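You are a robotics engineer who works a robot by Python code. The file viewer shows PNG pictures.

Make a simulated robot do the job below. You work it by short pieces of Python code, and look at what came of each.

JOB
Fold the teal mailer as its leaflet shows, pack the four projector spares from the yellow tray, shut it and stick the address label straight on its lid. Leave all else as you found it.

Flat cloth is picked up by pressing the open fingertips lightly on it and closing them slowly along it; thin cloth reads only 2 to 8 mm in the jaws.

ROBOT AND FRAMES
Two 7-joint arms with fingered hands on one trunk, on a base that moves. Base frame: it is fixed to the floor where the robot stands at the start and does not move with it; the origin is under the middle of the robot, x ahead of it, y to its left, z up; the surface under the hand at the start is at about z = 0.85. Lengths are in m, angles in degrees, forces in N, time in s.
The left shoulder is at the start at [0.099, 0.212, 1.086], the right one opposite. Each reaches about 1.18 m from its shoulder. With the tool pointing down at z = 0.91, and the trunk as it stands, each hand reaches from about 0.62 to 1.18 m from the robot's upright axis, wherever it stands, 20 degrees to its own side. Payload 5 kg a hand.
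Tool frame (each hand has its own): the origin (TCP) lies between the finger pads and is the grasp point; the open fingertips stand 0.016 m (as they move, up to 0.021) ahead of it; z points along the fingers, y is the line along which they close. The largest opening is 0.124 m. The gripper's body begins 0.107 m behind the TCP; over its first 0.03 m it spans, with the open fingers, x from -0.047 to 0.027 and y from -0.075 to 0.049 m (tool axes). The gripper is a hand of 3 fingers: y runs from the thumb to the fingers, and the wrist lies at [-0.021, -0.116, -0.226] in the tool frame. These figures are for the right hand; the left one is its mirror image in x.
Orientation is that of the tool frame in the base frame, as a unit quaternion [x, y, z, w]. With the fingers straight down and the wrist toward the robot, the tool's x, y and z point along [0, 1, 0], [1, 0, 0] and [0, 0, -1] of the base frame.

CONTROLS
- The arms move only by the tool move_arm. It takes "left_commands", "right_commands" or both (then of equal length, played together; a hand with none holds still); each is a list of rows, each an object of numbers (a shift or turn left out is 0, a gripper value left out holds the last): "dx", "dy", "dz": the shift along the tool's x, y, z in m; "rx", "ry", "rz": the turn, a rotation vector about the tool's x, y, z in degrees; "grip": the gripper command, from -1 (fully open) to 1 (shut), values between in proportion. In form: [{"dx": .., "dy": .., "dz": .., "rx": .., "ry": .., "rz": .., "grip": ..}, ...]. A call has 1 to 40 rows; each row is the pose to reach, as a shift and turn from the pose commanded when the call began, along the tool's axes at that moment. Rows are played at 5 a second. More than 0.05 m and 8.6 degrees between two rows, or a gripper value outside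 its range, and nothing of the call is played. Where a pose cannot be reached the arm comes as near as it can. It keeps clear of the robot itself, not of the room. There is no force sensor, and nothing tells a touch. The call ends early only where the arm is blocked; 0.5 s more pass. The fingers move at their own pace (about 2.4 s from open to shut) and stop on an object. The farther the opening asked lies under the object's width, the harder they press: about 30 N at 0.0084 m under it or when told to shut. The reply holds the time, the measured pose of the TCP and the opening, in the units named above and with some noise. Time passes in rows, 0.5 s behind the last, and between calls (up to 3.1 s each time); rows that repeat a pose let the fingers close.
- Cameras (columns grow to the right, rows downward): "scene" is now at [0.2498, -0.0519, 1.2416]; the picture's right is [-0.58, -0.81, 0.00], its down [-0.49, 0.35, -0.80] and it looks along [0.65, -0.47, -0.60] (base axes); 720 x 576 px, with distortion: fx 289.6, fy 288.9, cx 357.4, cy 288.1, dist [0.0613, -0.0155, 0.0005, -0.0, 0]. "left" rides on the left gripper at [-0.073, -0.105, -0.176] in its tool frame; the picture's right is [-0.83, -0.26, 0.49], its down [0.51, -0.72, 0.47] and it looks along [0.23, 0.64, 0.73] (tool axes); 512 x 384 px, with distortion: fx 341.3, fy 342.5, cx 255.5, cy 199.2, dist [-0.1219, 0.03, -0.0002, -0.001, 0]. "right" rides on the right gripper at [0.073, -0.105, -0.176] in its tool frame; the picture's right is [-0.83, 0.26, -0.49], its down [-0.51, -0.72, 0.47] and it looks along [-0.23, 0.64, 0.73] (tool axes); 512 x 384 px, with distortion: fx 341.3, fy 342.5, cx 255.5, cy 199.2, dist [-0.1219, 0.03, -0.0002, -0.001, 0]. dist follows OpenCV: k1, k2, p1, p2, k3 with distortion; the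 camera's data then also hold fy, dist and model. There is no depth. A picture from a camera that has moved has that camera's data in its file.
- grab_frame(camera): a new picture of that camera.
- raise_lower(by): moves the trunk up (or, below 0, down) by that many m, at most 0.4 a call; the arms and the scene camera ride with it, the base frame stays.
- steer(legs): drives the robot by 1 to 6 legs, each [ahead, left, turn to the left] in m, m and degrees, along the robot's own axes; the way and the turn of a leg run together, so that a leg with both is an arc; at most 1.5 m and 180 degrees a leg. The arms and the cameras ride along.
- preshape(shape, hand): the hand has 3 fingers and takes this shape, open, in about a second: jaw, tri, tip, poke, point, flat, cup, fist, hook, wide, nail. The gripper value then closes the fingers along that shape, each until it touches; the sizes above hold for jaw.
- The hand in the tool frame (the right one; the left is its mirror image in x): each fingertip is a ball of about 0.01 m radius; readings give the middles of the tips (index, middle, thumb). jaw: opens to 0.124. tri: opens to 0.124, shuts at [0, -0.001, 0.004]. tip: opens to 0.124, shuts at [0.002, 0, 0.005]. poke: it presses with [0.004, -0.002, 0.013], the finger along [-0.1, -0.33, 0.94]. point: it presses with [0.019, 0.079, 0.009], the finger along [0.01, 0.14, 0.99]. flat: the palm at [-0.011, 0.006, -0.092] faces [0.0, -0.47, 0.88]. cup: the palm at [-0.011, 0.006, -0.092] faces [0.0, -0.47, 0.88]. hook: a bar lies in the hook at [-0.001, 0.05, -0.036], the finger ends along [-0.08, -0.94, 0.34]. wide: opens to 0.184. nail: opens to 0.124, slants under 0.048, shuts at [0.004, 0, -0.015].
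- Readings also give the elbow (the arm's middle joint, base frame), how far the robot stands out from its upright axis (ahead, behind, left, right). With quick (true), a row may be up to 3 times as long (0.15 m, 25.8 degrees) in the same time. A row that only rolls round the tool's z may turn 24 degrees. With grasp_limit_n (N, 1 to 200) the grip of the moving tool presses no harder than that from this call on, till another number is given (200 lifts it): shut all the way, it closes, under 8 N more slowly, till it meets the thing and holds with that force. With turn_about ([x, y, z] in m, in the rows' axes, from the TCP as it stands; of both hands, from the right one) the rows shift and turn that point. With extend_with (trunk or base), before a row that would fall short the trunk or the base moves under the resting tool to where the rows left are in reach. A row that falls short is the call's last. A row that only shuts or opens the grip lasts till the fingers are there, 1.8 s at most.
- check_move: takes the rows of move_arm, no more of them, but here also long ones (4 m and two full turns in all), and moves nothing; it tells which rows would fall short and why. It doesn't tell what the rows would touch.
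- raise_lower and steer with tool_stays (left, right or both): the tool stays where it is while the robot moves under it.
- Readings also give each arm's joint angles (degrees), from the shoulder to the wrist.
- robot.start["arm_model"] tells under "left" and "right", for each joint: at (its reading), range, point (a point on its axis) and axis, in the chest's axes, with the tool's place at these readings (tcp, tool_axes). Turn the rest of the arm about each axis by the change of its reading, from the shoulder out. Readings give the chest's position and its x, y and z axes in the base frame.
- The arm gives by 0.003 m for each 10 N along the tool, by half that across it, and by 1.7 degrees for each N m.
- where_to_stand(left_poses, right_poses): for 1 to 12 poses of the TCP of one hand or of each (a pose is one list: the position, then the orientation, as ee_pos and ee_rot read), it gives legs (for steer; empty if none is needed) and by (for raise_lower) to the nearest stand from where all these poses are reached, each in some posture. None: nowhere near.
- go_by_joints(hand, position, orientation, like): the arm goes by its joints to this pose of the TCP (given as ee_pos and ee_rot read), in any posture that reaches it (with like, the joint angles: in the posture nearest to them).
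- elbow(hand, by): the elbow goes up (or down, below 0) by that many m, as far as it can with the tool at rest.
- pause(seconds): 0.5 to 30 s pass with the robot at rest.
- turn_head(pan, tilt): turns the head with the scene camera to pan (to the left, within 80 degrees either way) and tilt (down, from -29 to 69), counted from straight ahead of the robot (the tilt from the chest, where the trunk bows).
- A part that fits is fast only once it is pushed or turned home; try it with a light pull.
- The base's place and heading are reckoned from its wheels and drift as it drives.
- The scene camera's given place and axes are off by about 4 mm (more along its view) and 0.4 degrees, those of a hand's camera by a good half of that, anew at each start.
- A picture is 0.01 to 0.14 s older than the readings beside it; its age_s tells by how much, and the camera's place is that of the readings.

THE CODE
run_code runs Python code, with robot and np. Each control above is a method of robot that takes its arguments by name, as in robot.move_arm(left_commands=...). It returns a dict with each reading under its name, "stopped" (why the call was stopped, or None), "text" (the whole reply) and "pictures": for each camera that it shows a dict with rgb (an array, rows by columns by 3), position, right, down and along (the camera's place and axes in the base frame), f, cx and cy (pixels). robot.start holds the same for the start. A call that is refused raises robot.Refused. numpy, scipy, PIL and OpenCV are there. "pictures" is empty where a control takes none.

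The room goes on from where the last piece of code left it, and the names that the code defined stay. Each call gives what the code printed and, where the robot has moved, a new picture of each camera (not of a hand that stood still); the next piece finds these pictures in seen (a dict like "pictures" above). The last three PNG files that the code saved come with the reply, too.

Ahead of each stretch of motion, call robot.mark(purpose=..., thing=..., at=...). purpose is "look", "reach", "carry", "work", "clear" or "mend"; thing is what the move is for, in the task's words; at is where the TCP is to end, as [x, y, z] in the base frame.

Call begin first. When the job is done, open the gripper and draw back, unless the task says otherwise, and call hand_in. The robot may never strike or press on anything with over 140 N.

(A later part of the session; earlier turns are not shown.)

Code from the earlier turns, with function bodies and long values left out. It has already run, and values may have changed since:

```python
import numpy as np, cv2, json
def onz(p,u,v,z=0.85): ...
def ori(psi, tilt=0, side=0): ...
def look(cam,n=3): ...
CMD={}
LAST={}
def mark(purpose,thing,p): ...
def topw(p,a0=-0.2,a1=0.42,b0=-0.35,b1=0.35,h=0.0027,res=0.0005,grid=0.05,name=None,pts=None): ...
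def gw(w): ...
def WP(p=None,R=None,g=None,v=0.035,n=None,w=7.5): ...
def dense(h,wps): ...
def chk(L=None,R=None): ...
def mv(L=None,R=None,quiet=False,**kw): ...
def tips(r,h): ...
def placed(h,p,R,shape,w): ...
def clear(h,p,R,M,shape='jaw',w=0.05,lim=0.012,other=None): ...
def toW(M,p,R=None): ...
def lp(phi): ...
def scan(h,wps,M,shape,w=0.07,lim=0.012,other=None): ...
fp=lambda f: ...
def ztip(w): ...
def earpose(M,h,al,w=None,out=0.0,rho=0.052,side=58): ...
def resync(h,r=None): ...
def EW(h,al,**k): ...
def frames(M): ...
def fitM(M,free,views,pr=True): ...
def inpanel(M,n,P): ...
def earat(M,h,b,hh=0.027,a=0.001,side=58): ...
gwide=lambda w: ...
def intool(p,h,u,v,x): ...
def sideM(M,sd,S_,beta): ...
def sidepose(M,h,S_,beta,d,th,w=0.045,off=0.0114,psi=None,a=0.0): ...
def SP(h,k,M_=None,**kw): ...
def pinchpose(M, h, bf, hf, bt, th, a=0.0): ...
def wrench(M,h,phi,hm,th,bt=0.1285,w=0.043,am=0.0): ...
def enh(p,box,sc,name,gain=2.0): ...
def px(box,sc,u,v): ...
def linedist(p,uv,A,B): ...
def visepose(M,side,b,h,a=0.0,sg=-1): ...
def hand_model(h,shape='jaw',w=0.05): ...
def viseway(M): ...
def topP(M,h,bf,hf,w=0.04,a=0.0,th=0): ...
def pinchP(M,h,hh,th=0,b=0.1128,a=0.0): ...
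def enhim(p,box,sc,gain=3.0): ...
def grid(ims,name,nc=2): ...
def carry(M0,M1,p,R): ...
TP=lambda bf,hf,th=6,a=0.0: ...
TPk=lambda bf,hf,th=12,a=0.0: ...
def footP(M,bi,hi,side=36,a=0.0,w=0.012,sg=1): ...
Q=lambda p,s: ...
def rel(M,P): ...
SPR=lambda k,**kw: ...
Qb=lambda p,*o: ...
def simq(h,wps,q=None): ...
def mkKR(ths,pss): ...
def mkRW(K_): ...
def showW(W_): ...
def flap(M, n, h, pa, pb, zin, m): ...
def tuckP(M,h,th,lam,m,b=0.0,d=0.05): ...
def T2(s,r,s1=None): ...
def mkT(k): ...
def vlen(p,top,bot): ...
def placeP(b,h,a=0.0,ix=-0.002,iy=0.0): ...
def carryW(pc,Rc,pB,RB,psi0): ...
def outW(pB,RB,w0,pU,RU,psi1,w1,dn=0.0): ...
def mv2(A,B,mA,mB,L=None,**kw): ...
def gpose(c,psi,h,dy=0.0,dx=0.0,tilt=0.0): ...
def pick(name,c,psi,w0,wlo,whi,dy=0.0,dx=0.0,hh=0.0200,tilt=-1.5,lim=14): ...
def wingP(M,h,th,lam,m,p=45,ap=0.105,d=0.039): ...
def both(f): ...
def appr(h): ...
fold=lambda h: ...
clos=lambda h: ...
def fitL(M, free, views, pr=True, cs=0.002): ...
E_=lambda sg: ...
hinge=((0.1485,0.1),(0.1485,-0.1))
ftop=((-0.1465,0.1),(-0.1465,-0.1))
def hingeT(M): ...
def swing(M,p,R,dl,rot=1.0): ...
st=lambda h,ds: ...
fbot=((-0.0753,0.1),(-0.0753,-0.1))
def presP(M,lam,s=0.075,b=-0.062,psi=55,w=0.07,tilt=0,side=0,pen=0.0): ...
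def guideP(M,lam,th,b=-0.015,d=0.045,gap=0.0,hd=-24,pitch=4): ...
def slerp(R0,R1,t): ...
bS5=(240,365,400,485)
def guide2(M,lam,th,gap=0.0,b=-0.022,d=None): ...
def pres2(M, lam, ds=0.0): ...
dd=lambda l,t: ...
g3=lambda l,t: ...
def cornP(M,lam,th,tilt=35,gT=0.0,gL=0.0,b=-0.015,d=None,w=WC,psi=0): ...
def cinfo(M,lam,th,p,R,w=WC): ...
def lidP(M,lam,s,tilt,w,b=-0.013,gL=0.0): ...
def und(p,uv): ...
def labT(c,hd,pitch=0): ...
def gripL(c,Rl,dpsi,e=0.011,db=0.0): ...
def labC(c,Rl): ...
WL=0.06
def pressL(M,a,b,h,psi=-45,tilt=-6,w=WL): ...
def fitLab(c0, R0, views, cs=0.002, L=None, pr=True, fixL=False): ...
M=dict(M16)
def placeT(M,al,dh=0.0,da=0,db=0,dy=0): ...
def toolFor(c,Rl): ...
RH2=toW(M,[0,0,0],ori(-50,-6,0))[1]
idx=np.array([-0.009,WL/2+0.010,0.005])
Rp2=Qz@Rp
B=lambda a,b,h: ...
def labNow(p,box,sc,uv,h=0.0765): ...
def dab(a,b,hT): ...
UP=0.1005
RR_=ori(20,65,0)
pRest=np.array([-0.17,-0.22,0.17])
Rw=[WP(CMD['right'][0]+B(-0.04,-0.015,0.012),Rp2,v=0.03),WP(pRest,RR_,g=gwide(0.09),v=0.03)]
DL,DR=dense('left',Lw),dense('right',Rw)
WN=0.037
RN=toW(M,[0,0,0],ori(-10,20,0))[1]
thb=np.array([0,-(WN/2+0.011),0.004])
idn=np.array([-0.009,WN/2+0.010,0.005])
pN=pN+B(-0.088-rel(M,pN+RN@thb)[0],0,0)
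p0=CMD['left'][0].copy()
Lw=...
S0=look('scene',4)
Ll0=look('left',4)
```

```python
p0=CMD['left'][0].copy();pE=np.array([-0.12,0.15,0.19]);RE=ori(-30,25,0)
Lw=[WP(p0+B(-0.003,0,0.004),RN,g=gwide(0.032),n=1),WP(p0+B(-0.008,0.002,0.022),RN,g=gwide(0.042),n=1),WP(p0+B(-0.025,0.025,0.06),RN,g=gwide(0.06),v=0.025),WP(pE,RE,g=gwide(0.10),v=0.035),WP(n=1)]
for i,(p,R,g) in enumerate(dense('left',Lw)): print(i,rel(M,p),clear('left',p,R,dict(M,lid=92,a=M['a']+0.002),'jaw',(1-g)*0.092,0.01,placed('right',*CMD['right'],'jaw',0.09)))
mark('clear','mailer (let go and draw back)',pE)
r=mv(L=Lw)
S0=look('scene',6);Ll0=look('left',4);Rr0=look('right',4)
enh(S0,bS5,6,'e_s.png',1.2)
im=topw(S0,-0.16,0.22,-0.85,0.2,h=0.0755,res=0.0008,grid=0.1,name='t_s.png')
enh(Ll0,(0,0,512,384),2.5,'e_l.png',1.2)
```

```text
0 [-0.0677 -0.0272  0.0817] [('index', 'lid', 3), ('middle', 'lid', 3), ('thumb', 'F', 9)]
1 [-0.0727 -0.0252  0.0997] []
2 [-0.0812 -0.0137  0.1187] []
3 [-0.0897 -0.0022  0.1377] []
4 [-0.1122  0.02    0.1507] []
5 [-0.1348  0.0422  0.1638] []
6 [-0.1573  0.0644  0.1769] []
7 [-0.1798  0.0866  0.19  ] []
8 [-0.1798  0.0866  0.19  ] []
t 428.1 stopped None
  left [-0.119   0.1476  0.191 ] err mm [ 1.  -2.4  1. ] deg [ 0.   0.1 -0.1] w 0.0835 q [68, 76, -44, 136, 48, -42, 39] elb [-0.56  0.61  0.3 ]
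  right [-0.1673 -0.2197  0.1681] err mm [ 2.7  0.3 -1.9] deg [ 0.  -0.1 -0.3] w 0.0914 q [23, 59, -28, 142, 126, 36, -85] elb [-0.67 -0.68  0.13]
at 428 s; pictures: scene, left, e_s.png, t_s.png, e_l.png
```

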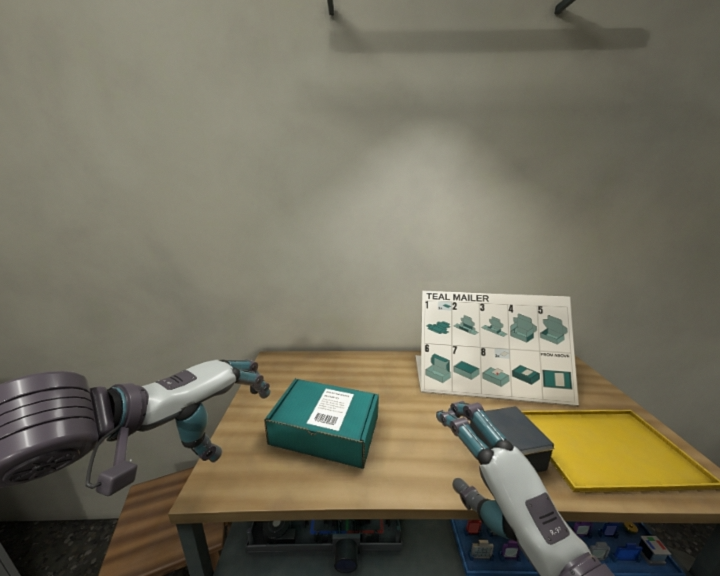

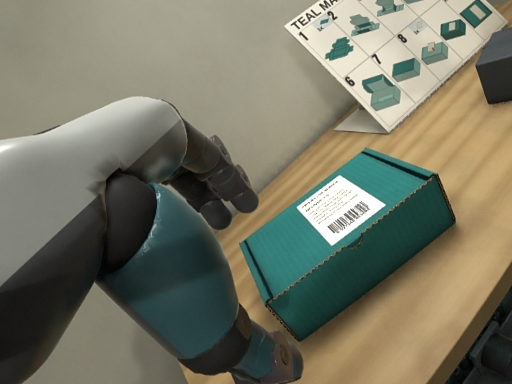

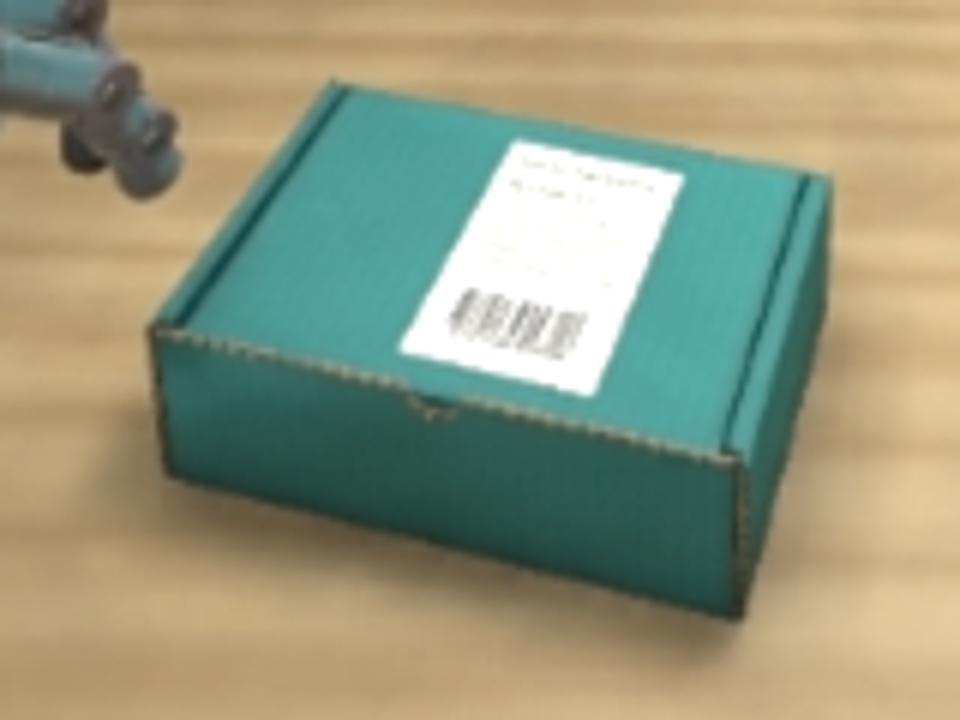

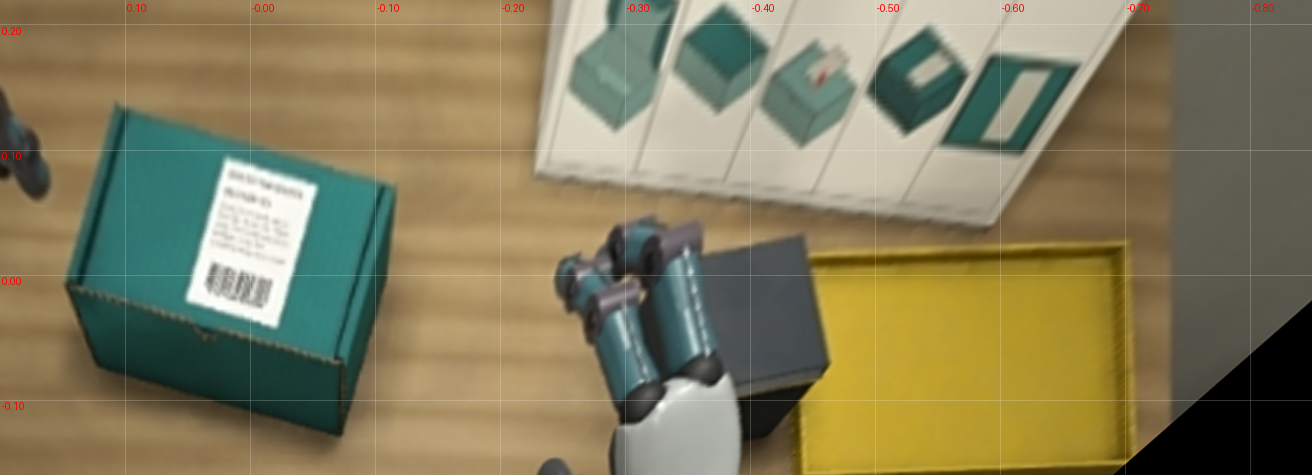

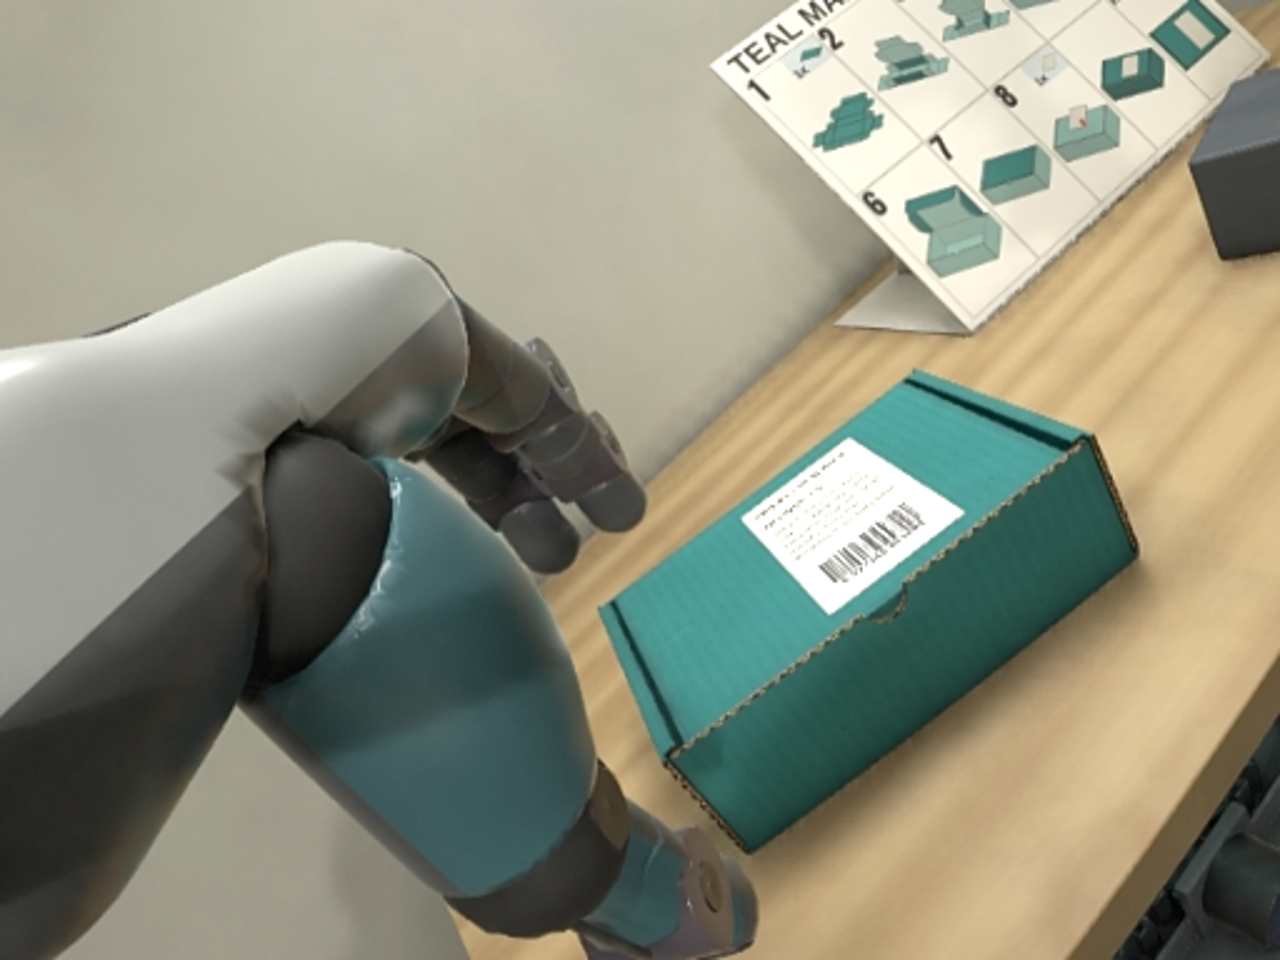

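```python
oL=[('F',-0.1465,0.113,673,757),('F',-0.1465,-0.113,1085,443),('F',*ftop,800,660),('F',*ftop,1000,508),('F',*fbot,770,836),('F',*fbot,1120,567),('lid',0.1485,0.1056,617,602),('lid',0.1485,-0.1056,906,383),('lid',*hinge,700,535,-0.0014)]
oS=[('F',-0.1465,-0.113,733,461),('F',-0.1465,0.113,160,331),('F',*ftop,560,421),('F',*ftop,300,362),('F',*fbot,200,485),('F',*fbot,715,615),('lid',0.1485,0.1056,349,87),('lid',0.1485,-0.1056,806,173)]
M17=fitL(dict(M),['a','b','yaw','F'],[(S0,bS5,6,oS),(Ll0,(0,0,512,384),2.5,oL)])
for p,box,sc,uv in ((Ll0,(0,0,512,384),2.5,[(741,518),(850,438),(963,513),(829,613)]),(S0,bS5,6,[(516,140),(686,176),(594,396),(399,349)])):
    P=rel(M17,np.array([onz(p,*px(box,sc,u,v),h) for (u,v),h in zip(uv,(0.0755,0.0755,0.0725,0.0725))]))
    d=(P[0]+P[1]-P[2]-P[3]);print(P[:,:2].tolist(),'centre',P.mean(0)[:2].round(4),'skew deg',np.degrees(np.arctan2(d[1],d[0])).round(1))
```

```text
{'a': 0.0345, 'b': 0.0163, 'yaw': -16.1, 'F': 92.0} cam mm [-1.7  0.6 -1.6  1.7 -0.6 -4.2] res [ 0.2  0.1 -0.2 -0.4  0.1  0.2 -0.  -0.3  0.5  0.1 -0.3 -0.   0.3 -0.4 -0.3 -0.  -0.7 -0.3 -0.9 -1.  -0.6 -1.4 -1.2 -0.3  0.8]
[[0.0554, 0.0204], [0.0532, -0.0553], [-0.0597, -0.0526], [-0.0582, 0.0216]] centre [-0.0023 -0.0165] skew deg -1.0
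[[0.0572, 0.0198], [0.0553, -0.058], [-0.0604, -0.0568], [-0.0592, 0.0207]] centre [-0.0018 -0.0186] skew deg -0.5
at 428 s; pictures: none, as the robot has not moved
```

Request:
hand_in()

```text
Handed in.
```

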